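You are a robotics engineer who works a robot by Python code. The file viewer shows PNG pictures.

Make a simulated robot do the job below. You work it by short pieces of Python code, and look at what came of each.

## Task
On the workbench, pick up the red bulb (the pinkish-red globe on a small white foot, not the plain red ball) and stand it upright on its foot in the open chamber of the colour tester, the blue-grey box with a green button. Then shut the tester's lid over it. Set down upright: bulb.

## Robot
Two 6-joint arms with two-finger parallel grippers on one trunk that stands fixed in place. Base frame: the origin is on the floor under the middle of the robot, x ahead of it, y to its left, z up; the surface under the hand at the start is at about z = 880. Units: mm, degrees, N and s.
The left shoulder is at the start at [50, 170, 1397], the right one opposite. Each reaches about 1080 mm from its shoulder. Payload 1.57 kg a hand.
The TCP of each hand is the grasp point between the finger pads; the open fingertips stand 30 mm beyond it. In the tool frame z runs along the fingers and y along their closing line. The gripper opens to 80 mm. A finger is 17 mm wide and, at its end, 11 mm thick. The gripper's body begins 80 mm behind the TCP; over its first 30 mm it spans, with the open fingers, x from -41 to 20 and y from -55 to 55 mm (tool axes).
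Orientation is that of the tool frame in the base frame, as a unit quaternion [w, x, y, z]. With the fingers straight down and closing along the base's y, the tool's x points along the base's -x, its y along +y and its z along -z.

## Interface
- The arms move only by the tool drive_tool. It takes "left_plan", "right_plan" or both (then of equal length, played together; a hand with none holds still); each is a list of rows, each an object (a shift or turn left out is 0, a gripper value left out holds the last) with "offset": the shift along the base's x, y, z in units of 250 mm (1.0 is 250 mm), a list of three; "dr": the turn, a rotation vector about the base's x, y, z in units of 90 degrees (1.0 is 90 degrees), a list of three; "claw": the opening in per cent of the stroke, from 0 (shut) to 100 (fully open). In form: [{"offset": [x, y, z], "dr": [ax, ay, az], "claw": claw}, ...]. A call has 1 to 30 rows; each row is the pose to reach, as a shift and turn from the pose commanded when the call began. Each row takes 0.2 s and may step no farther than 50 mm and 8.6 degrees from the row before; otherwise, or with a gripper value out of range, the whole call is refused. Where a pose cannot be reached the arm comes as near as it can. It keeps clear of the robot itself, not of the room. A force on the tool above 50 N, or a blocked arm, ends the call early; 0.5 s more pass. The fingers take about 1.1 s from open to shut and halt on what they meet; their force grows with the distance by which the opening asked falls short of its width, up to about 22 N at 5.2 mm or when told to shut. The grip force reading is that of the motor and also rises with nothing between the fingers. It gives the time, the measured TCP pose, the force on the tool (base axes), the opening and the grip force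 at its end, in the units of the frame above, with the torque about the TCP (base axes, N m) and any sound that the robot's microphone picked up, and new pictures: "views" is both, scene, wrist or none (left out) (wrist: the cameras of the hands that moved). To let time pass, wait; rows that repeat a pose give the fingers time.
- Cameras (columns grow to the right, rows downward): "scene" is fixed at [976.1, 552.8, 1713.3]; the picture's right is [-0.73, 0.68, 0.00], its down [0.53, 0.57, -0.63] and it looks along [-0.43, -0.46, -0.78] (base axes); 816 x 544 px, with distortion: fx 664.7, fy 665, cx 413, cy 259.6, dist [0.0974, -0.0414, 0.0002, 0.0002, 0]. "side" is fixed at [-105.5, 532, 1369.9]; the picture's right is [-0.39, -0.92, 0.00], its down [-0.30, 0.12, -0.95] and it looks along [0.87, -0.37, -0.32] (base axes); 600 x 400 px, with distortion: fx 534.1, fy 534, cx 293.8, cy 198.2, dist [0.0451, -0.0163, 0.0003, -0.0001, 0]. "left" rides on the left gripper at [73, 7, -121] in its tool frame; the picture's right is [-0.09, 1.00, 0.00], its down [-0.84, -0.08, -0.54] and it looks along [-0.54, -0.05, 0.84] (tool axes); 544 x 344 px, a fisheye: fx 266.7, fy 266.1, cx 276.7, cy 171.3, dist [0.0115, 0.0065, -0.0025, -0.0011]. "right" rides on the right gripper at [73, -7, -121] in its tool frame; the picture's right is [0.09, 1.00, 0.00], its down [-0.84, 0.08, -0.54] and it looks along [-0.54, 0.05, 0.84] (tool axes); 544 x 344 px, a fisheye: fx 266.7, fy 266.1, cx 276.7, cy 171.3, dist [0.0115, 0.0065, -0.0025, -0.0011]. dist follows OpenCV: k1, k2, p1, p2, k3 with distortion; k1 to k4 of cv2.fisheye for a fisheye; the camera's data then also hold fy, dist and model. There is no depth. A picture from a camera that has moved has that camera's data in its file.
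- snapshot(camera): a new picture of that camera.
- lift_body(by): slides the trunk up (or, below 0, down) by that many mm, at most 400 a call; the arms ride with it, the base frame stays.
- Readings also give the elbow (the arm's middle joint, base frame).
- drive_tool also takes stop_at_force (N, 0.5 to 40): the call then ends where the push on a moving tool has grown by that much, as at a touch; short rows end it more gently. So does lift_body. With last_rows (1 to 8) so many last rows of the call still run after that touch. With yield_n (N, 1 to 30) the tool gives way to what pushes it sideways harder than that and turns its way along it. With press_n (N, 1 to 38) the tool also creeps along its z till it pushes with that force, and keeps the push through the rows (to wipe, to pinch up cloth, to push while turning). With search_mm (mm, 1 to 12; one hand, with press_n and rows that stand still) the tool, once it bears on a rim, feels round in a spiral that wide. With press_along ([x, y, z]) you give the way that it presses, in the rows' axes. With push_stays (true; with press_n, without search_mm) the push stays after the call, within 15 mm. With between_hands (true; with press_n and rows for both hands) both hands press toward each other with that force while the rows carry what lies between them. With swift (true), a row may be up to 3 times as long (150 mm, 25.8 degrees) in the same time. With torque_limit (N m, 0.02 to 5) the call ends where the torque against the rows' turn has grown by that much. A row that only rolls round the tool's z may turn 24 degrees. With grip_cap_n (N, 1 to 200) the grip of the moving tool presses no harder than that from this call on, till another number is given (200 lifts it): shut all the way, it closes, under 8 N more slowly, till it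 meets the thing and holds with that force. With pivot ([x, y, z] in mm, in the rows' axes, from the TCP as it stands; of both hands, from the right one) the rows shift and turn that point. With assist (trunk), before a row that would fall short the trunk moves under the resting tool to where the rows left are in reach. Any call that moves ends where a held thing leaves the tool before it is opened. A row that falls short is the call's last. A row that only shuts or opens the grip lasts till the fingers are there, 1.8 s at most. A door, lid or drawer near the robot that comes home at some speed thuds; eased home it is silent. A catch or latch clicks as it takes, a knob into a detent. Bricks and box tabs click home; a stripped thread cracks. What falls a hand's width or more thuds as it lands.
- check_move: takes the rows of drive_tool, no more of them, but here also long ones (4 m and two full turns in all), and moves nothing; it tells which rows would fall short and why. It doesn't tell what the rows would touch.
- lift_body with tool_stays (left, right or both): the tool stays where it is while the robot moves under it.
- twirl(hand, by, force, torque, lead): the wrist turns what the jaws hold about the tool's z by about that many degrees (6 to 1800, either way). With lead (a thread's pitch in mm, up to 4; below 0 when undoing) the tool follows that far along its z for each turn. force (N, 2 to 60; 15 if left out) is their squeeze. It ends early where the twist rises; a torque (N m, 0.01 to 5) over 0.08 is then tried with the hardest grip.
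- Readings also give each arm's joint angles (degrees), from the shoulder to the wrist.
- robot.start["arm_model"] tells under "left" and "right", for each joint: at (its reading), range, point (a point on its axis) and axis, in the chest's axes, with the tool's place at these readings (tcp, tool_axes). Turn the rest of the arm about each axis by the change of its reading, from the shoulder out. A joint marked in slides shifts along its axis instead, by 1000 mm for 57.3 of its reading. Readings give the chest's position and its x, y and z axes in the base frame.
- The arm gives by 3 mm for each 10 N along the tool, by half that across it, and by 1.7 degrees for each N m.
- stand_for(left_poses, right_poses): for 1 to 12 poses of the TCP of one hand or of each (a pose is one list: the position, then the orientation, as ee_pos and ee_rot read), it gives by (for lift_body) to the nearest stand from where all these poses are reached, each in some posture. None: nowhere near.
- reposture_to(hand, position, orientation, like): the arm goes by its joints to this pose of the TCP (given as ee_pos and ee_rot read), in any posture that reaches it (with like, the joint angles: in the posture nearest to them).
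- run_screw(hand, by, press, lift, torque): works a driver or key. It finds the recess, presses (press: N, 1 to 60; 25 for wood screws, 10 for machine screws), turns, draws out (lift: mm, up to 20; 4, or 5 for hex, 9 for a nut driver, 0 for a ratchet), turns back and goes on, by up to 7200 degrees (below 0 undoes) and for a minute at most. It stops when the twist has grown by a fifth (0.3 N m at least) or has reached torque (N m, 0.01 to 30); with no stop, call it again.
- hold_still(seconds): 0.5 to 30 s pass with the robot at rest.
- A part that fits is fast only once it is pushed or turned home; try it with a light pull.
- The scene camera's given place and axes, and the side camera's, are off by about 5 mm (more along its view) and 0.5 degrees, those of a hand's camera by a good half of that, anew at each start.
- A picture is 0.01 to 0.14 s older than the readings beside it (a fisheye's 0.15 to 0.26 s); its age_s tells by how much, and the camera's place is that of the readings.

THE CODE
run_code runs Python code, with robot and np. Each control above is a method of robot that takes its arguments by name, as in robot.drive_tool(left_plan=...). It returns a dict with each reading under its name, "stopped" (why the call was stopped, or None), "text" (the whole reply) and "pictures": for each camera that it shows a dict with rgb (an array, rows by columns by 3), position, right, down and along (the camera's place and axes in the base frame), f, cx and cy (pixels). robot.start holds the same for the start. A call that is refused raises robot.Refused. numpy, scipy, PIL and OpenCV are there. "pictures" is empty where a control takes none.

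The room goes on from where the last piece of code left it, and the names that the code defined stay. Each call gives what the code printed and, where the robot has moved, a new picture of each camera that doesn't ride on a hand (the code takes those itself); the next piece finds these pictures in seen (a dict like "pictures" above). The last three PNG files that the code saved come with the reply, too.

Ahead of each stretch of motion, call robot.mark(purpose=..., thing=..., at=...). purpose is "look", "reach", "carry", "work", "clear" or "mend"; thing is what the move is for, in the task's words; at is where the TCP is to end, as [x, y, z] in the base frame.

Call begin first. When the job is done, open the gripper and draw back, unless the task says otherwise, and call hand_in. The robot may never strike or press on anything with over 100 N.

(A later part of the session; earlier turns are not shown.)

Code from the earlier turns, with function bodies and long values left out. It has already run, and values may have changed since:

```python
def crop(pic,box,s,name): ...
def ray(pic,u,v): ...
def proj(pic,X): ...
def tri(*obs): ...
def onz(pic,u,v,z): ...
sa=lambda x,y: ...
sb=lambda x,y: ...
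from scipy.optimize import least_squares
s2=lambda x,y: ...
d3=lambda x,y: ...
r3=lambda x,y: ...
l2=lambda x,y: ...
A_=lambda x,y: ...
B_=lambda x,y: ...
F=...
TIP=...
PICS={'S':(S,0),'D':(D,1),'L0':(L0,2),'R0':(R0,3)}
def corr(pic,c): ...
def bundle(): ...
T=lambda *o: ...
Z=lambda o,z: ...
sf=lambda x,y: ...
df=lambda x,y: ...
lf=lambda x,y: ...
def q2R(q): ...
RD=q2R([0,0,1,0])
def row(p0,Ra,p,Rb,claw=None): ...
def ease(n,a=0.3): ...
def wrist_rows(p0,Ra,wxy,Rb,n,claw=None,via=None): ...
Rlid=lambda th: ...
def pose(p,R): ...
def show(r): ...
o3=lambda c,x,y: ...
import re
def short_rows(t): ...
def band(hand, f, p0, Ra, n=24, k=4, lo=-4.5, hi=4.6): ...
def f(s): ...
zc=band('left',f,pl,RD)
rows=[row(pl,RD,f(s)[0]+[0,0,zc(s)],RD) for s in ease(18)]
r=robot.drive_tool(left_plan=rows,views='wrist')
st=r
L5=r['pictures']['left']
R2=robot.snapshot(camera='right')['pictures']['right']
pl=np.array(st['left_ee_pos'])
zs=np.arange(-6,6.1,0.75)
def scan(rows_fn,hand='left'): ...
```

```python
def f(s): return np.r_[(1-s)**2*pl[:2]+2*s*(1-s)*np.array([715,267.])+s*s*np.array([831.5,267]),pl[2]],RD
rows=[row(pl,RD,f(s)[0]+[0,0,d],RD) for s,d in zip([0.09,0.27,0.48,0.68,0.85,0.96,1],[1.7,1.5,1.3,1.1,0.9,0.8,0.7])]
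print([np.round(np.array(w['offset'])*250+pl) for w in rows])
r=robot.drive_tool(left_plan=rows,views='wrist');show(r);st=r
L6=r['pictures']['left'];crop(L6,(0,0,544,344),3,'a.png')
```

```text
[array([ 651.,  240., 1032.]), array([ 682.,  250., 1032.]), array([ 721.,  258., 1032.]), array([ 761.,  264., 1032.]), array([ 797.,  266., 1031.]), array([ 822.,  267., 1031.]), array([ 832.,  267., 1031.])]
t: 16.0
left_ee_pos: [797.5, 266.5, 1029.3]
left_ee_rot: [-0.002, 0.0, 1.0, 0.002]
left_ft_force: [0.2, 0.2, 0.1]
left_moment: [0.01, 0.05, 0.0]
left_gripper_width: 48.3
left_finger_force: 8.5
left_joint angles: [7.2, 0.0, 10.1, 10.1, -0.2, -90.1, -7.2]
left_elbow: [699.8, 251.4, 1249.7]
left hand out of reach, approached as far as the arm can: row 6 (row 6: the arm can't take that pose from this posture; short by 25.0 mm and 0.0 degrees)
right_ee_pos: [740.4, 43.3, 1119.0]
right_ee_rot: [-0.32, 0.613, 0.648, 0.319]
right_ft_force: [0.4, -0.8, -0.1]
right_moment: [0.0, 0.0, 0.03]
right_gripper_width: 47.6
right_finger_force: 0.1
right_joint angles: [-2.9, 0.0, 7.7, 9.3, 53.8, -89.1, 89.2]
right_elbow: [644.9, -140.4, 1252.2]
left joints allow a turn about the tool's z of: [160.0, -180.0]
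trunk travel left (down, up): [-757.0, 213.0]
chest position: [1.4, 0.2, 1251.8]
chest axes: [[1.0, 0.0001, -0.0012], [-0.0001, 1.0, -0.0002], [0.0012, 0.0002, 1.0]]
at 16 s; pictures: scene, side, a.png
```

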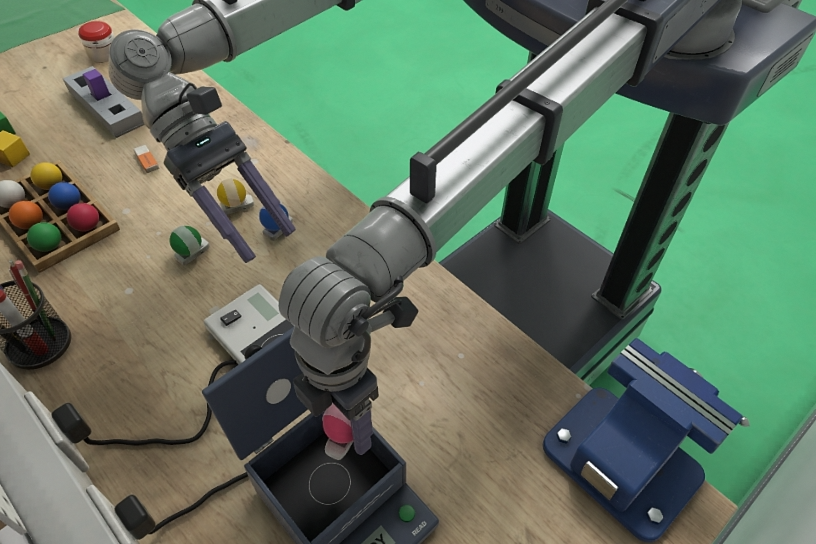

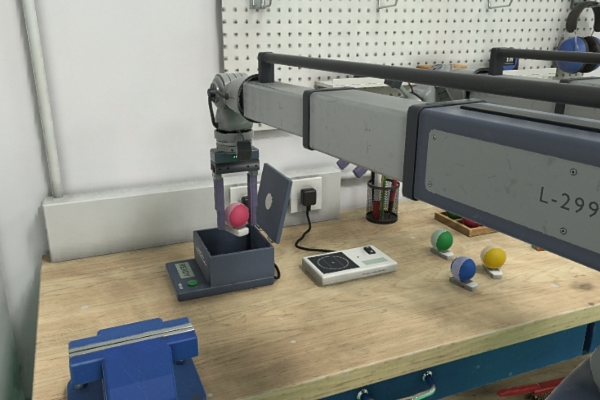

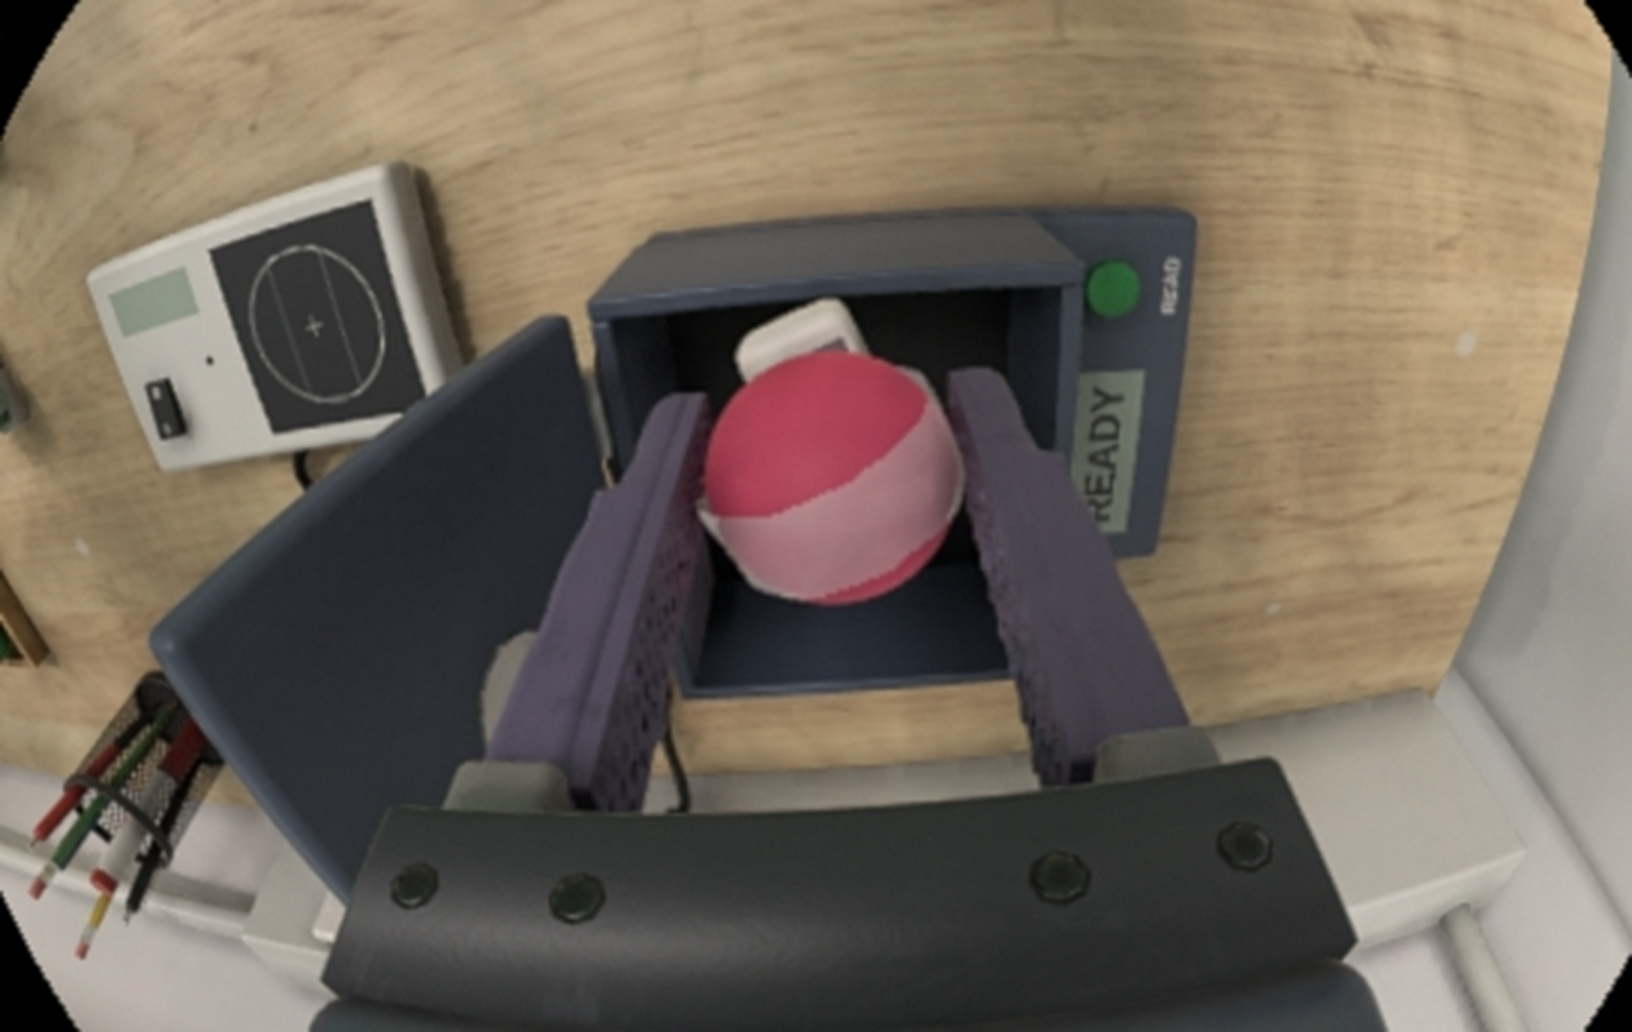

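```python
pl=np.array(st['left_ee_pos'])
for j in range(0,5):
    print(j+1,scan(lambda d:[{'offset':[0,0,0]}]*j+[{'offset':[17/250,0,d/250]}]))
PICS['L5']=(L5,2);PICS['L6']=(L6,2);PICS['R2']=(R2,3)
for n,p in {'spotA':(846,102),'spotF':(1429,601),'cross':(501,637),'led':(394,646),'lcd':(333,597),'green':(115,643),'blue':(52,428)}.items(): F[n].append(o3('L5',*p))
for n,p in {'spotF':(1466,343),'cross':(314,325),'led':(209,360),'lcd':(153,301),'button':(1113,289),'rimHN':(590,301),'rimFN':(1083,264),'lidTN':(157,638),'lidBN':(566,318)}.items(): F[n].append(o3('L6',*p))
for n,p in {'spotA':(537,296),'spotB':(655,318),'spotF':(961,44),'cross':(843,614),'led':(837,746),'lcd':(766,761),'knob':(1115,286),'lidTN':(926,147),'lidTF':(1315,252)}.items(): F[n].append(o3('R2',*p))
F['stem']=[o3('R2',1114,241),o3('R0',1260+432*3/7,300+710*3/7)]
C,X,cams=bundle()
print('far rim',Z(o3('L6',850,689),962),'near rim',Z(o3('L6',850,276),962))
for z in (896,900,904): print(z,'floor far edge',Z(o3('L6',945,565),z),'ring',Z(A_(600,774),z),Z(o3('L5',941,751),z))
print('hinge',T(A_(560,450),B_(522,397),o3('L6',601,412)),T(A_(337,625),B_(467,343)))
```

```text
1 [-3.0, -2.25, -1.5, -0.75, 0.0, 0.75, 1.5]
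2 [-3.0, -2.25, -1.5, -0.75, 0.0, 0.75, 1.5]
3 [-2.25, -1.5, -0.75, 0.0, 0.75, 1.5, 2.25]
4 [-2.25, -1.5, -0.75, 0.0, 0.75, 1.5]
5 [-1.5, -0.75, 0.0, 0.75, 1.5, 2.25, 3.0]
[[  5.21  -1.79  -4.16   0.14   0.64  -0.3 ]
 [  9.13   3.18 -12.42   0.16  -0.28  -0.02]
 [ -3.5  -17.7   -8.31  -1.69   0.87  -0.32]
 [ -1.07   0.97  -4.65   0.07   0.48  -0.44]] table 876.7280627084625
spotA [570.6 245.1 876.7] [('S', [1.3, 0.0]), ('D', [0.1, 0.4]), ('L0', [0.0, -0.3]), ('R0', [-0.2, -0.4]), ('L1', [-0.3, 2.2]), ('R1', [0.2, 0.1]), ('L5', [-0.0, 2.9]), ('R2', [-0.7, -0.8])]
spotB [644.3 238.4 876.6] [('S', [0.5, -0.1]), ('D', [0.2, -0.1]), ('L0', [0.7, 0.3]), ('R0', [-0.3, 0.1]), ('L1', [-0.9, 1.6]), ('R2', [-0.6, -0.9])]
spotC [ 864.4 -185.   876.7] [('S', [-0.2, -0.1]), ('D', [0.2, -0.3]), ('R0', [0.4, -0.2])]
spotD [ 784.9 -339.3  876.7] [('S', [-0.3, 0.1]), ('D', [0.3, -0.2]), ('R0', [0.4, -0.3])]
spotF [817.9 550.4 876.9] [('D', [-0.5, 0.6]), ('L0', [0.3, -0.1]), ('L1', [-3.2, 0.3]), ('R1', [1.2, 0.1]), ('L5', [-4.1, 0.2]), ('L6', [-0.1, -2.4]), ('R2', [0.0, -0.5])]
spotG [496.1 399.  876.7] [('S', [0.8, -0.3]), ('L0', [0.5, 0.1]), ('D', [0.4, 0.1]), ('L1', [-0.4, 3.2])]
green [ 757.  -183.5  912.5] [('S', [0.0, -0.5]), ('D', [0.2, -0.2]), ('R0', [-0.0, 0.3]), ('L0', [-0.1, 0.2]), ('L1', [0.5, -0.3]), ('L5', [0.3, -0.3])]
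blue [ 624.9 -134.2  910.7] [('S', [0.1, 0.3]), ('D', [0.2, 0.5]), ('L0', [-0.8, -0.5]), ('L1', [0.5, 0.6]), ('L5', [-0.3, 0.3])]
yellow [ 645.4 -225.5  911.4] [('S', [0.2, -0.1]), ('D', [-0.2, 0.2]), ('R0', [-0.3, -0.2]), ('L1', [0.4, 0.5])]
red [502.8 164.7 911.8] [('S', [0.5, -0.0]), ('D', [-0.1, 0.8]), ('L0', [-0.5, 0.0]), ('L1', [-0.2, 3.3]), ('R1', [0.0, -0.1])]
redball [ 847.4 -341.9  907.1] [('S', [0.1, -0.7]), ('D', [-0.2, 0.2]), ('R0', [-0.1, 0.5]), ('L1', [1.0, -1.1])]
button [786.3 359.9 903.4] [('S', [-0.4, 0.2]), ('D', [0.2, -0.3]), ('L0', [0.5, 0.3]), ('L6', [0.0, -3.2])]
rimHN [762.2 207.8 961.6] [('S', [-0.4, 0.1]), ('D', [-0.8, -0.2]), ('L6', [-0.1, -0.3])]
rimFN [763.1 330.9 960.1] [('S', [-1.0, -0.1]), ('D', [-0.3, 0.1]), ('R0', [0.1, 0.3]), ('L6', [0.1, -0.4])]
rimHF [899.6 207.  959.8] [('S', [0.1, 0.1]), ('D', [0.2, -0.1])]
rimFF [899.2 329.6 960.7] [('D', [0.1, -0.3]), ('L0', [0.4, -0.1]), ('R1', [-0.1, 0.2])]
lidTN [ 759.5  172.4 1087.4] [('S', [0.8, 0.0]), ('D', [-0.3, 0.5]), ('R0', [-0.2, -0.8]), ('L6', [-0.1, 0.6]), ('R2', [-0.2, 0.3])]
lidTF [ 898.2  171.  1087.8] [('S', [1.2, 0.2]), ('D', [0.5, -0.2]), ('R0', [-0.9, 0.2]), ('R1', [0.9, 1.7]), ('R2', [-0.2, -0.7])]
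lidBN [762.7 203.5 969.5] [('S', [-1.3, 0.3]), ('D', [-2.4, -1.5]), ('L6', [-0.2, -1.0])]
disc [ 830.1  190.8 1027.4] [('S', [-0.1, -0.2]), ('D', [-0.4, 0.2])]
led [769.8  16.6 901.5] [('S', [-0.3, -0.0]), ('D', [0.1, 0.1]), ('R0', [-0.1, 0.0]), ('L1', [0.1, 0.1]), ('R1', [1.1, 0.5]), ('L5', [0.4, -0.1]), ('L6', [-2.2, -4.1]), ('R2', [0.1, -0.7])]
cross [766.4  76.3 901. ] [('D', [0.1, -0.1]), ('R0', [-0.5, -0.0]), ('L0', [1.1, 0.4]), ('L1', [0.1, -0.0]), ('R1', [1.1, 0.1]), ('L5', [0.2, -0.0]), ('L6', [-2.0, -4.3]), ('R2', [0.1, -0.4])]
lcd [739.8  -4.9 901.2] [('S', [-0.6, 0.5]), ('D', [-0.3, -0.1]), ('R0', [0.3, 0.2]), ('L0', [0.7, -0.3]), ('L5', [0.5, 0.5]), ('L6', [-2.6, -3.5]), ('R2', [-0.9, 7.7])]
basec [762.  390.5 897. ] [('S', [0.1, 0.1]), ('D', [0.5, -0.0]), ('R1', [0.1, -0.1])]
knob [ 829.1  152.1 1063.6] [('R0', [0.3, 0.0]), ('S', [0.4, -0.0]), ('R2', [0.3, 0.4])]
stem [ 825.2  162.9 1073.5] [('R2', [-0.0, -0.0]), ('R0', [-0.0, 0.0])]
lp [('D', [3.4, -1.3]), ('S', [-5.3, -3.2])]
lm [('D', [0.6, -0.9]), ('S', [-3.3, -1.7])]
rp [('D', [-2.2, 0.5]), ('S', [-0.1, 0.7])]
rm [('D', [-2.3, -0.0]), ('S', [0.0, 1.3])]
far rim [903.2 263.  962. ] near rim [763.  272.5 962. ]
896 floor far edge [905.  303.4 896. ] ring [830.2 267.8 896. ] [865.6 271.9 896. ]
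900 floor far edge [901.9 302.9 900. ] ring [830.9 269.2 900. ] [860.5 271.3 900. ]
904 floor far edge [898.7 302.4 904. ] ring [831.6 270.6 904. ] [855.4 270.8 904. ]
hinge (array([790.1, 204.3, 964.3]), [1.3, 1.8, 2.2]) (array([870.6, 203.8, 962.7]), [0.1, 0.1])
at 16 s; pictures: scene, side
```

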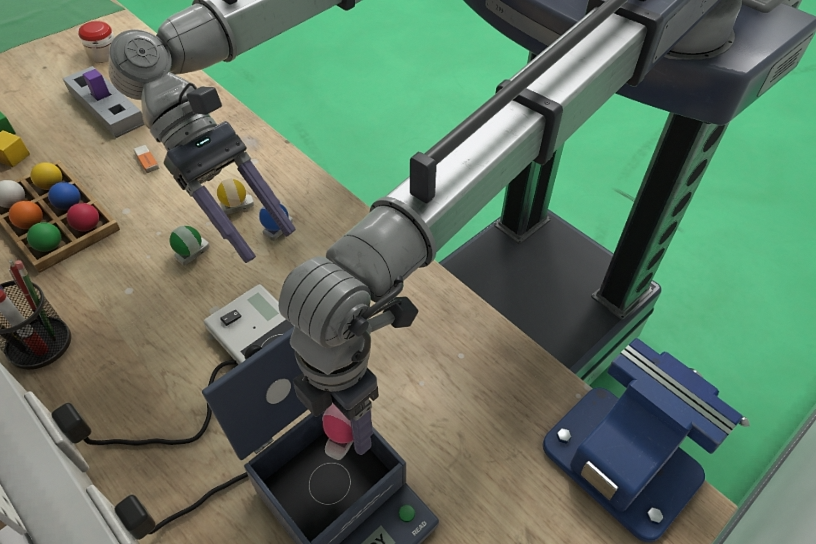

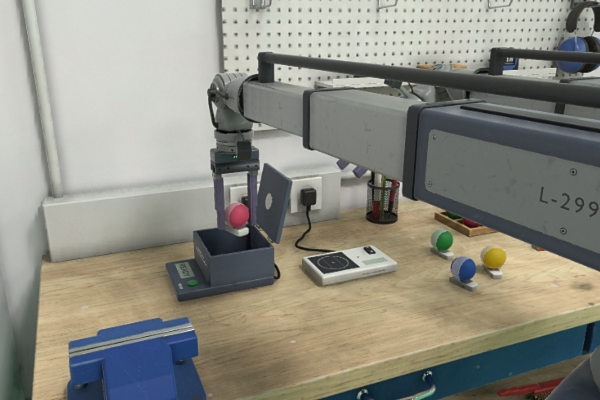

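```python
L7=robot.snapshot(camera='left')['pictures']['left'];crop(L7,(0,0,544,344),3,'a.png')
print(L6['position'],L7['position'],L6['age_s'],L7['age_s'])
```

```text
[ 725.1  271.8 1151. ] [ 725.1  271.8 1151. ] 0.235 0.235
at 16 s; pictures: a.png
```

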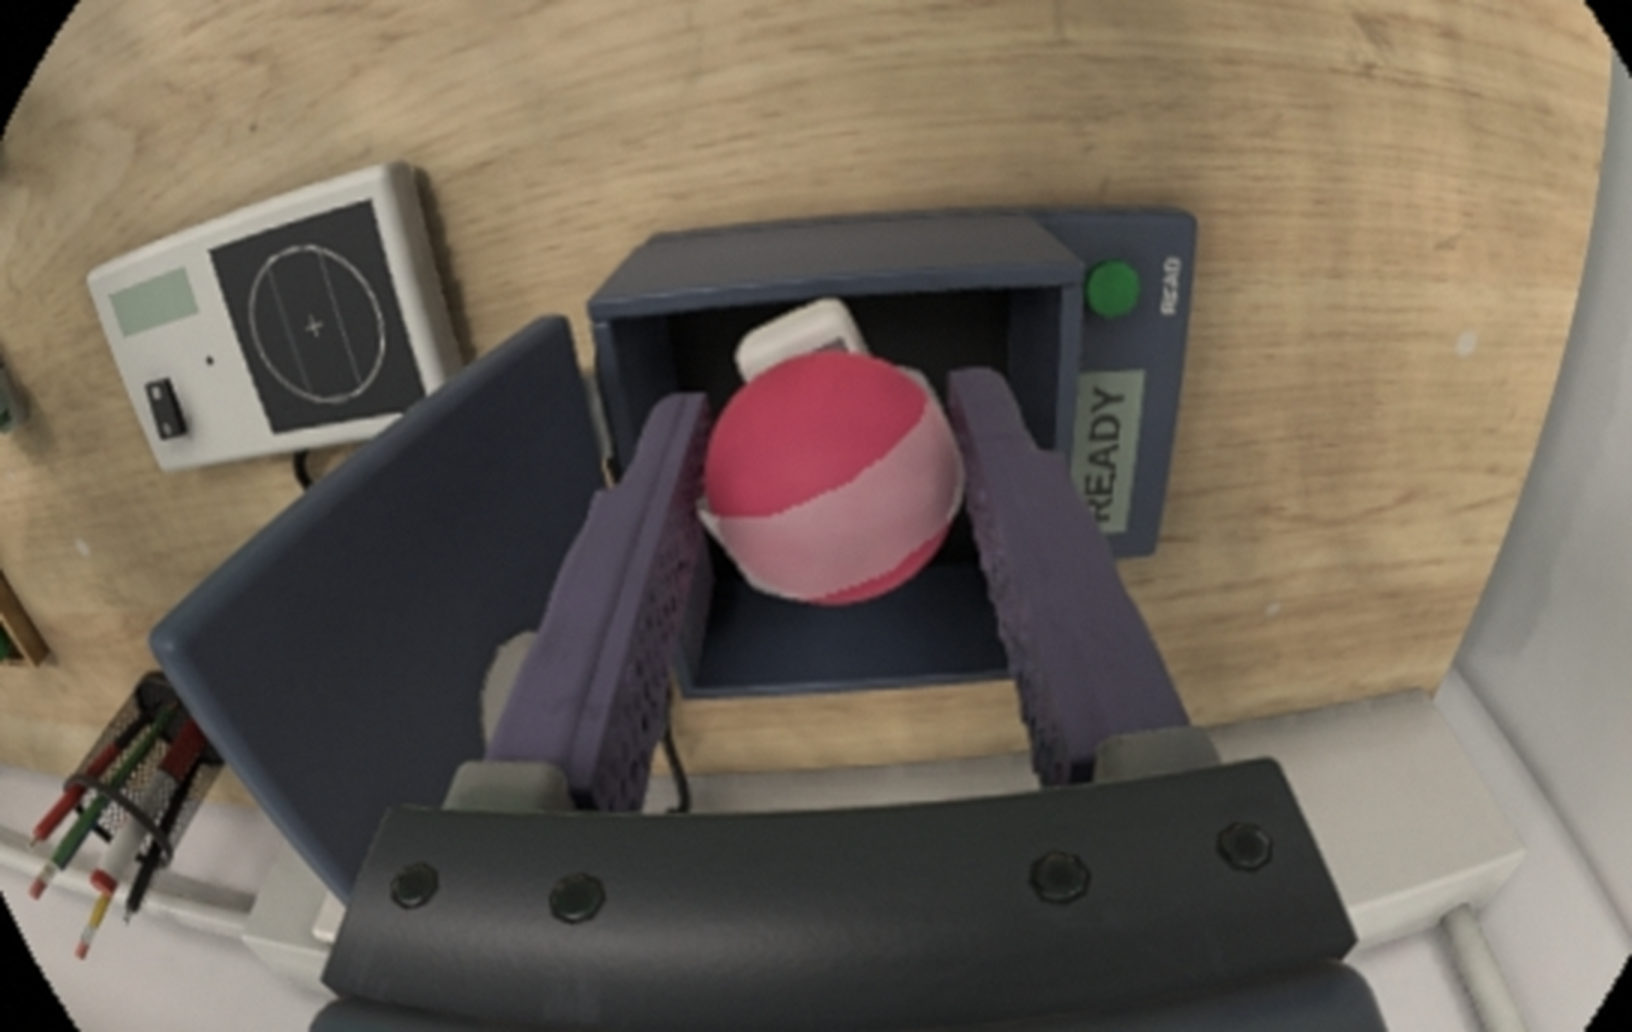

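```python
F['lcd']=[o for o in F['lcd'] if o[0]!='R2']
LAG=['L1','L5','L6']
for n in F: F[n]=[o for o in F[n] if o[0]!='R1']
def bundle(verbose=True):
    names=list(F)
    X0=np.array([tri(*[(PICS[c][0],u,v) for c,u,v in F[n]])[0] for n in names])
    m=25+2*len(LAG)
    def mk(p):
        C=p[:24].reshape(4,6);cams={k:corr(v[0],C[v[1]]) for k,v in PICS.items()}
        for k,d in zip(LAG,p[25:m].reshape(-1,2)): cams[k]['position']=cams[k]['position']+[d[0],d[1],0]
        return C,cams
    def res(p):
        C,cams=mk(p);zt=p[24];X=p[m:].reshape(-1,3);r=[]
        for n,x in zip(names,X):
            sg=1.2 if n[:3] in('lid','rim','ste') else 0.5
            for c,u,v in F[n]: r+=list((proj(cams[c],x)[0]-[u,v])/sg)
            if n.startswith('spot'): r.append((x[2]-zt)/0.3)
        for n,(x,o) in TIP.items():
            for c,u,v in o: r+=list((proj(cams[c],x)[0]-[u,v])/1.2)
        r+=list((C[:2]/[4,4,7,.4,.4,.4]).ravel())+list((C[2:]/[2.5,2.5,3,.3,.3,.3]).ravel())+[(zt-880)/3]+list(p[25:m]/30)
        return np.array(r)
    s=least_squares(res,np.r_[np.zeros(24),880,np.zeros(m-25),X0.ravel()],loss='soft_l1')
    C,cams=mk(s.x);X=dict(zip(names,s.x[m:].reshape(-1,3)))
    print(C.round(2),'table',s.x[24],'lag',s.x[25:m].round(1))
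    for n in names: print(n,X[n].round(1),max(np.abs(proj(cams[c],X[n])[0]-[u,v]).max() for c,u,v in F[n]).round(1))
    return C,X,cams
C,X,cams=bundle()
print('far rim',Z(o3('L6',850,689),962),'near rim',Z(o3('L6',850,276),962))
for z in (896,900,904): print(z,'floor far edge',Z(o3('L6',945,565),z),'ring',Z(A_(600,774),z),Z(o3('L5',941,751),z))
print('hinge',T(A_(560,450),B_(522,397),o3('L6',601,412)),T(A_(337,625),B_(467,343)))
```

```text
[[ 3.44 -3.42  2.46  0.04  0.61 -0.11]
 [ 2.11 -0.81  2.62 -0.03  0.16 -0.24]
 [-1.27 -0.08  0.96  0.05  0.11 -0.1 ]
 [ 1.44  1.37 -2.52  0.12  0.22 -0.32]] table 879.2880856168567 lag [  2.7   1.2  -4.8  -1.5 -15.1  -1.2]
spotA [574.9 242.3 879.3] 0.6
spotB [647.1 235.9 879.2] 0.5
spotC [ 863.4 -184.4  879.2] 0.4
spotD [ 784.3 -337.   879.3] 0.3
spotF [818.  542.  879.3] 0.2
spotG [501.9 395.8 879.3] 0.3
green [ 757.2 -181.9  914.6] 0.7
blue [ 627.3 -131.8  915.1] 0.4
yellow [ 646.9 -222.5  915. ] 0.3
red [507.8 164.  915.8] 0.2
redball [ 846.5 -340.   908.7] 0.6
button [786.8 356.  904.4] 0.3
rimHN [761.3 204.9 961.5] 0.7
rimFN [762.9 327.8 960.8] 0.6
rimHF [899.1 203.7 960.2] 0.3
rimFF [895.5 326.4 961.3] 0.2
lidTN [ 761.1  170.6 1088. ] 0.8
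lidTF [ 897.7  168.2 1087.8] 1.0
lidBN [762.  200.3 968.6] 1.5
disc [ 829.9  188.3 1027.8] 0.1
led [770.1  16.1 903.8] 0.2
cross [766.6  75.4 903.6] 0.9
lcd [739.8  -5.3 903.7] 0.4
basec [763.2 386.5 898.6] 0.1
knob [ 829.1  149.9 1064.4] 0.5
stem [ 826.4  162.3 1072.5] 0.0
far rim [897.8 259.2 962. ] near rim [762.  269.9 962. ]
896 floor far edge [898.8 298.4 896. ] ring [830.3 264.  896. ] [863.1 265.  896. ]
900 floor far edge [895.9 298.  900. ] ring [831.  265.4 900. ] [858.4 264.5 900. ]
904 floor far edge [892.9 297.5 904. ] ring [831.7 266.8 904. ] [853.6 264.1 904. ]
hinge (array([789.5, 201.8, 965. ]), [0.4, 1.1, 1.0]) (array([870.3, 200.8, 963.3]), [0.0, 0.0])
at 16 s; pictures: none, as the robot has not moved
```

```python
robot.mark(purpose='carry',thing='red bulb',at=[831,266,944])
r=robot.drive_tool(left_plan=[{'offset':[18/250,0,-0.75/250]},{'offset':[34/250,-0.3/250,-0.6/250]}]);show(r);st=r
p=np.array(r['left_ee_pos'])
if np.linalg.norm(p[:2]-[831.5,266])<4:
    r=robot.lift_body(by=float(953-p[2]));show(r);st=r
    if not r['stopped'] and abs(r['left_ft_force'][2])<2:
        r=robot.lift_body(by=-13,stop_at_force=2);show(r);print(r['stopped']);st=r
L8=robot.snapshot(camera='left')['pictures']['left'];crop(L8,(0,0,544,344),3,'a.png')
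```

```text
t: 16.9
left_ee_pos: [832.3, 264.6, 1028.5]
left_ee_rot: [-0.001, 0.0, 1.0, 0.002]
left_ft_force: [-0.2, 0.1, 0.6]
left_moment: [-0.03, 0.02, 0.01]
left_gripper_width: 48.3
left_finger_force: 8.5
left_joint angles: [6.8, 0.0, 11.1, 11.1, -0.2, -90.0, -6.8]
left_elbow: [732.1, 249.1, 1250.6]
right_ee_pos: [740.0, 43.2, 1119.3]
right_ee_rot: [-0.32, 0.613, 0.648, 0.319]
right_ft_force: [0.7, -0.2, 0.2]
right_moment: [0.0, 0.01, 0.0]
right_gripper_width: 47.6
right_finger_force: 0.0
right_joint angles: [-2.9, 0.0, 7.7, 9.3, 53.8, -89.1, 89.2]
right_elbow: [644.9, -140.4, 1252.2]
left joints allow a turn about the tool's z of: [160.0, -180.0]
trunk travel left (down, up): [-757.0, 213.0]
chest position: [1.0, 0.2, 1251.8]
chest axes: [[1.0, 0.0, -0.0009], [0.0, 1.0, -0.0002], [0.0009, 0.0002, 1.0]]
t: 18.4
left_ee_pos: [831.2, 264.2, 955.3]
left_ee_rot: [0.0, 0.0, 1.0, 0.002]
left_ft_force: [-0.2, 0.0, -0.4]
left_moment: [0.02, -0.03, 0.0]
left_gripper_width: 48.3
left_finger_force: 7.9
left_joint angles: [6.8, 0.0, 11.0, 11.0, -0.2, -90.0, -6.8]
left_elbow: [730.2, 251.4, 1177.2]
right_ee_pos: [739.8, 43.1, 1044.8]
right_ee_rot: [-0.319, 0.614, 0.648, 0.318]
right_ft_force: [0.2, -0.1, 0.3]
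right_moment: [-0.01, 0.01, -0.01]
right_gripper_width: 47.6
right_finger_force: 0.1
right_joint angles: [-2.9, 0.0, 7.7, 9.3, 53.7, -89.0, 89.2]
right_elbow: [645.4, -142.4, 1177.1]
trunk travel left (down, up): [-681.0, 289.0]
chest position: [1.1, 0.2, 1176.4]
chest axes: [[1.0, 0.0, -0.0008], [0.0, 1.0, -0.0002], [0.0008, 0.0002, 1.0]]
t: 19.9
left_ee_pos: [830.7, 264.4, 943.9]
left_ee_rot: [-0.001, 0.0, 1.0, 0.002]
left_ft_force: [0.3, -0.7, -1.1]
left_moment: [-0.03, -0.02, -0.03]
left_gripper_width: 48.3
left_finger_force: 7.9
left_joint angles: [6.8, 0.0, 11.0, 11.0, -0.2, -90.0, -6.8]
left_elbow: [730.9, 251.2, 1163.8]
right_ee_pos: [738.9, 43.0, 1035.5]
right_ee_rot: [-0.321, 0.613, 0.648, 0.319]
right_ft_force: [-1.1, 0.2, -0.1]
right_moment: [-0.01, 0.02, 0.02]
right_gripper_width: 47.6
right_finger_force: 0.0
right_joint angles: [-2.8, 0.0, 7.7, 9.3, 53.8, -89.1, 89.2]
right_elbow: [645.7, -138.0, 1169.5]
trunk travel left (down, up): [-671.0, 299.0]
chest position: [1.6, -0.3, 1166.6]
chest axes: [[1.0, 0.0, -0.0009], [0.0, 1.0, -0.0002], [0.0009, 0.0002, 1.0]]
stopped: the force on the tool changed by as much as was asked; the commanded pose is now the measured one
the force on the tool changed by as much as was asked; the commanded pose is now the measured one
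at 20 s; pictures: scene, side, a.png
```

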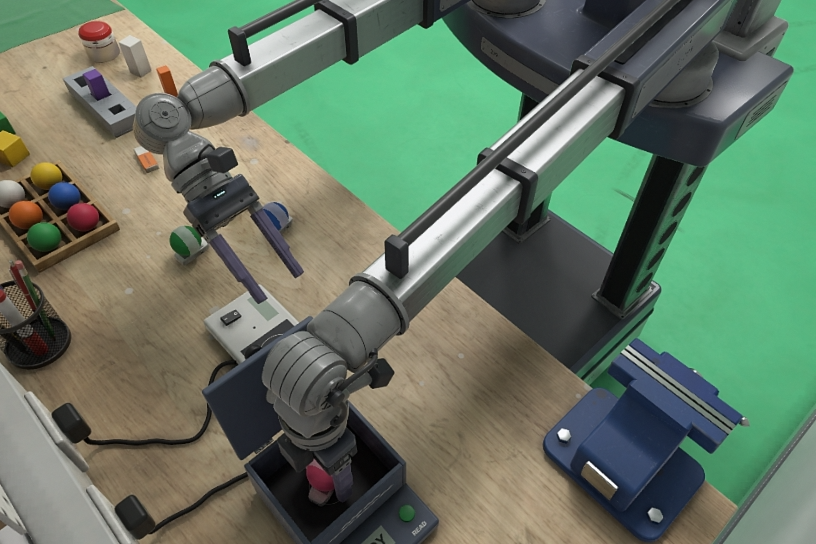

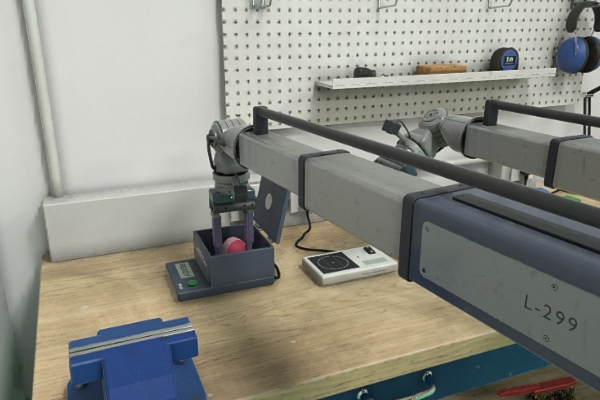

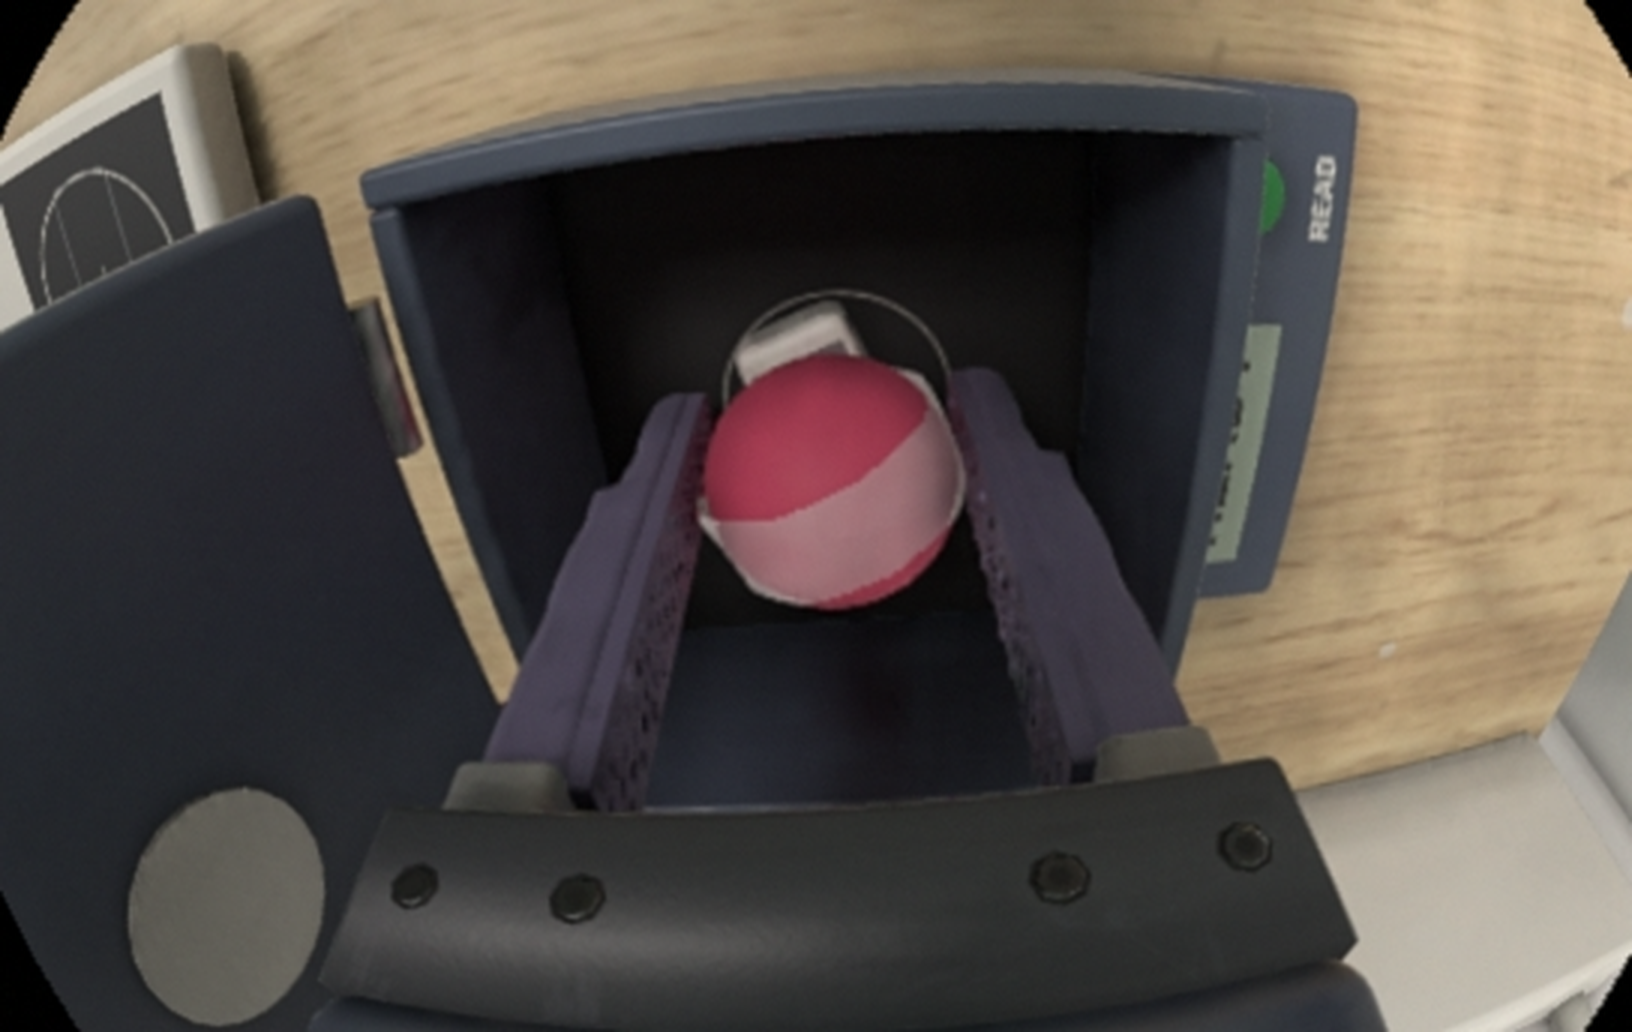

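```python
robot.mark(purpose='clear',thing='red bulb',at=[831,265,1022])
r=robot.drive_tool(left_plan=[{'claw':82}]);show(r);st=r
if r['left_gripper_width']>60:
    r=robot.lift_body(by=78);show(r);st=r
L9=robot.snapshot(camera='left')['pictures']['left'];crop(L9,(0,0,544,344),3,'a.png')
for j in range(0,3):
    print(j+1,scan(lambda d:[{'offset':[0,0,0]}]*j+[{'offset':[17/250,0,d/250]}],'right'))
```

```text
t: 20.6
left_ee_pos: [831.0, 264.0, 945.7]
left_ee_rot: [-0.001, 0.0, 1.0, 0.002]
left_ft_force: [-0.2, -0.1, 0.2]
left_mean force: [-0.01, 0.13, -0.22]
left_moment: [0.01, 0.02, 0.02]
left_gripper_width: 65.3
left_finger_force: 0.0
left_joint angles: [6.9, 0.0, 11.1, 11.1, -0.2, -90.0, -6.9]
left_elbow: [731.9, 249.2, 1169.4]
right_ee_pos: [738.9, 42.9, 1035.5]
right_ee_rot: [-0.321, 0.613, 0.648, 0.319]
right_ft_force: [-0.6, 0.0, -0.8]
right_mean force: [0.1, 0.2, 0.08]
right_moment: [0.03, 0.02, 0.0]
right_gripper_width: 47.6
right_finger_force: 0.0
right_joint angles: [-2.8, 0.0, 7.7, 9.3, 53.8, -89.1, 89.2]
right_elbow: [645.7, -138.0, 1169.5]
left joints allow a turn about the tool's z of: [160.0, -180.0]
trunk travel left (down, up): [-671.0, 299.0]
chest position: [1.6, -0.3, 1166.7]
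chest axes: [[1.0, 0.0, -0.0009], [0.0, 1.0, -0.0002], [0.0009, 0.0002, 1.0]]
t: 21.9
left_ee_pos: [830.4, 264.9, 1023.8]
left_ee_rot: [-0.001, 0.0, 1.0, 0.002]
left_ft_force: [-0.3, -0.2, 0.6]
left_moment: [0.0, 0.0, 0.0]
left_gripper_width: 65.3
left_finger_force: 0.0
left_joint angles: [6.8, 0.0, 11.1, 11.1, -0.2, -90.0, -6.8]
left_elbow: [730.9, 251.7, 1245.4]
right_ee_pos: [738.9, 43.3, 1114.3]
right_ee_rot: [-0.321, 0.613, 0.648, 0.318]
right_ft_force: [0.8, 0.3, -0.6]
right_moment: [-0.03, 0.0, -0.02]
right_gripper_width: 47.6
right_finger_force: 0.1
right_joint angles: [-2.9, 0.0, 7.6, 9.2, 53.7, -89.1, 89.2]
right_elbow: [643.1, -139.2, 1246.9]
trunk travel left (down, up): [-749.0, 221.0]
chest position: [0.2, 0.2, 1245.9]
chest axes: [[1.0, 0.0, -0.0006], [0.0, 1.0, -0.0002], [0.0006, 0.0002, 1.0]]
1 [-3.75, -3.0, -2.25, -1.5, -0.75, 0.0, 0.75, 1.5, 2.25]
2 [-3.0, -2.25, -1.5, -0.75, 0.0, 0.75, 1.5, 2.25, 3.0]
3 [-2.25, -1.5, -0.75, 0.0, 0.75, 1.5, 2.25, 3.0, 3.75]
at 22 s; pictures: scene, side, a.png
```

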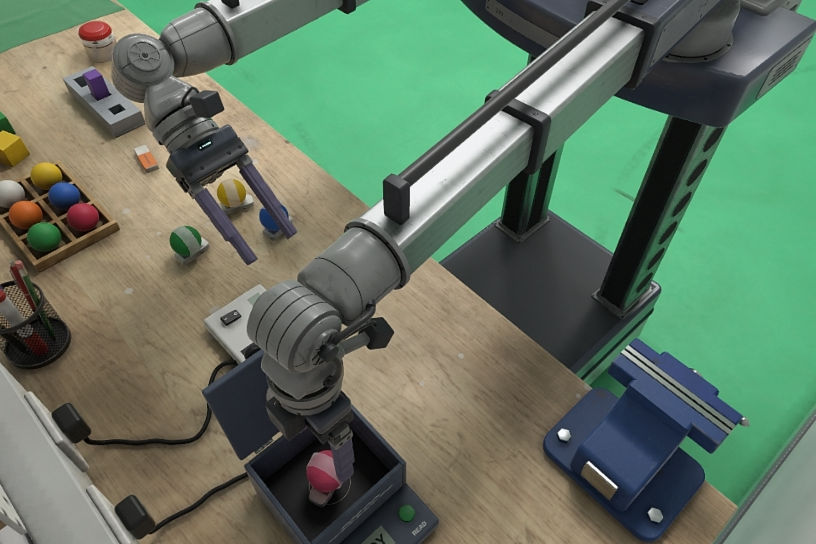

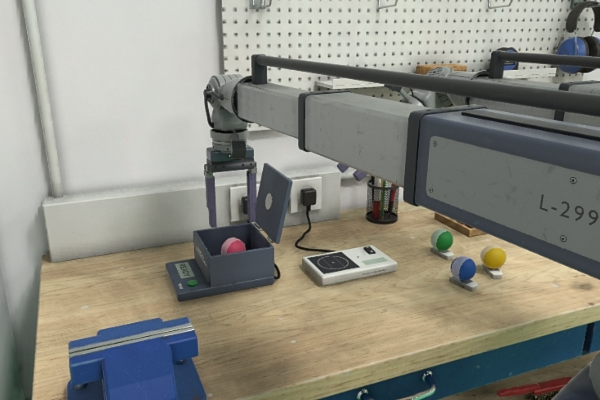

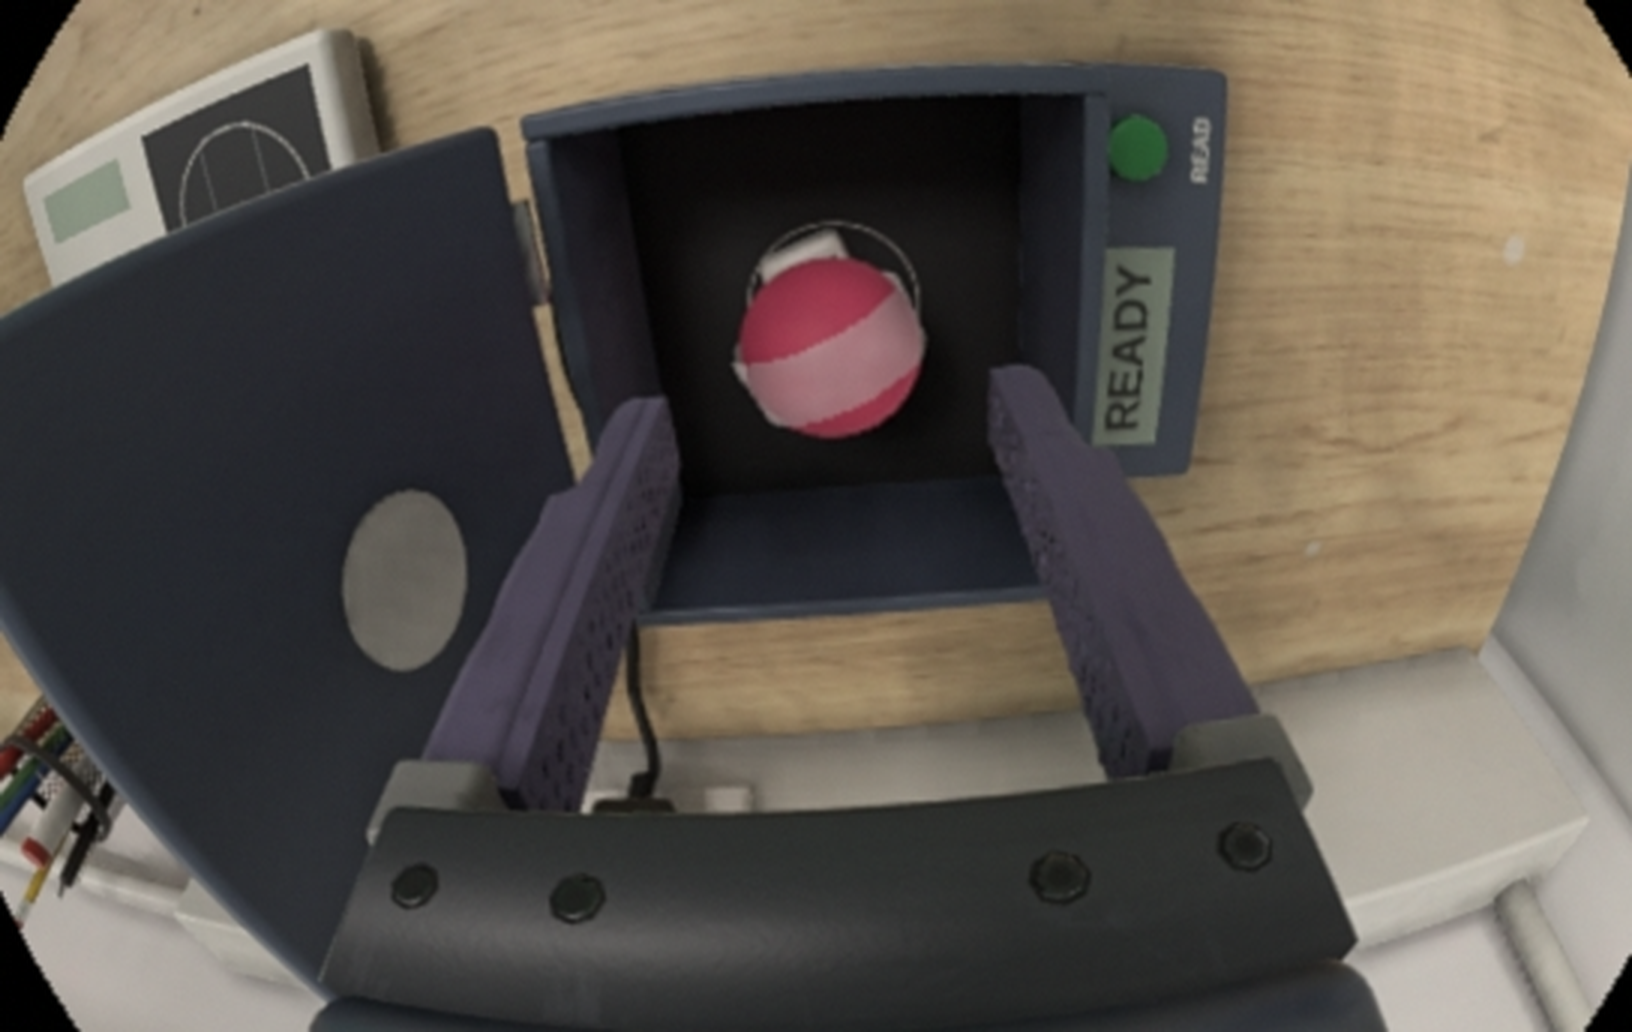

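```python
def cur(h): return np.array(st[h+'_ee_pos']),q2R(st[h+'_ee_rot'])
def centre(h):
    ok=scan(lambda d:[{'offset':[-15/250,0,d/250]}],h); return (min(ok)+max(ok))/2 if ok else 0.
KN=np.array([829.4,150.,1064.4]); WZ=1204.; GL=238.
th0=np.degrees(np.arccos((WZ-KN[2])/GL)); wy=KN[1]-25-GL*np.sin(np.radians(th0))
pl,Rl=cur('left');pr,Rr=cur('right')
print(th0,pr-220*Rr.apply([0,0,1]))
lrows,lp=wrist_rows(pl,RD,[705,430],RD,7,claw=100)
rrows,rp=wrist_rows(pr,Rr,[KN[0],wy],Rlid(th0),7)
cl,cr=centre('left'),centre('right');print(cl,cr)
for a,b in zip(lrows,rrows): a['offset'][2]+=0.6*cl/250; b['offset'][2]+=0.6*cr/250
print(robot.check_move(left_plan=lrows,right_plan=rrows)['text'])
robot.mark(purpose='reach',thing="tester's lid",at=(KN-18*Rlid(th0).apply([0,0,1])).round().tolist())
r=robot.drive_tool(left_plan=lrows,right_plan=rrows);show(r);st=r
pl,Rl=cur('left');pr,Rr=cur('right')
if np.linalg.norm(pl[:2]-lp[:2])<45:
    r=robot.lift_body(by=float(WZ-(pr-220*Rr.apply([0,0,1]))[2]));show(r);st=r
R3=robot.snapshot(camera='right')['pictures']['right'];crop(R3,(0,0,544,344),3,'a.png')
```

```text
54.087106993148474 [ 744.65349207 -133.97699887 1244.45284476]
-0.375 -0.375
every row is in reach
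t: 23.8
left_ee_pos: [728.4, 401.1, 1023.1]
left_ee_rot: [-0.001, 0.0, 1.0, 0.001]
left_ft_force: [0.6, -0.2, 0.0]
left_moment: [0.04, 0.0, -0.02]
left_gripper_width: 80.1
left_finger_force: 0.2
left_joint angles: [18.7, 0.0, 9.0, 9.0, -0.2, -90.0, -18.7]
left_elbow: [634.1, 367.4, 1244.1]
left hand out of reach, approached as far as the arm can: row 6 (row 6: the arm can't take that pose from this posture; short by 29.0 mm and 0.0 degrees)
right_ee_pos: [824.4, 106.7, 1114.8]
right_ee_rot: [-0.323, 0.628, 0.63, 0.322]
right_ft_force: [0.7, 0.9, 0.7]
right_moment: [0.02, 0.0, 0.02]
right_gripper_width: 47.6
right_finger_force: 0.1
right_joint angles: [-7.1, 0.0, 10.1, 11.7, 54.1, -84.2, 94.1]
right_elbow: [721.0, -82.4, 1245.9]
left joints allow a turn about the tool's z of: [150.0, -190.0]
right joints allow a turn about the tool's z of: [70.0, -260.0]
trunk travel left (down, up): [-749.0, 221.0]
chest position: [-0.1, 1.6, 1243.9]
chest axes: [[1.0, 0.0001, -0.0008], [-0.0001, 1.0, -0.0005], [0.0008, 0.0005, 1.0]]
t: 24.7
left_ee_pos: [727.7, 399.8, 982.0]
left_ee_rot: [-0.002, 0.0, 1.0, 0.002]
left_ft_force: [0.3, -0.5, -0.2]
left_moment: [0.0, -0.02, 0.03]
left_gripper_width: 80.1
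left_finger_force: 0.0
left_joint angles: [18.7, 0.0, 9.0, 9.0, -0.2, -90.0, -18.7]
left_elbow: [635.3, 368.9, 1204.4]
right_ee_pos: [825.1, 107.2, 1075.9]
right_ee_rot: [-0.323, 0.628, 0.63, 0.322]
right_ft_force: [0.1, -0.5, -0.6]
right_moment: [0.01, 0.01, 0.02]
right_gripper_width: 47.6
right_finger_force: 0.0
right_joint angles: [-7.1, 0.0, 10.1, 11.7, 54.2, -84.2, 94.1]
right_elbow: [723.6, -88.7, 1206.5]
trunk travel left (down, up): [-710.0, 260.0]
chest position: [1.4, 1.0, 1203.4]
chest axes: [[1.0, 0.0, -0.001], [0.0, 1.0, -0.0005], [0.001, 0.0005, 1.0]]
at 25 s; pictures: scene, side, a.png
```

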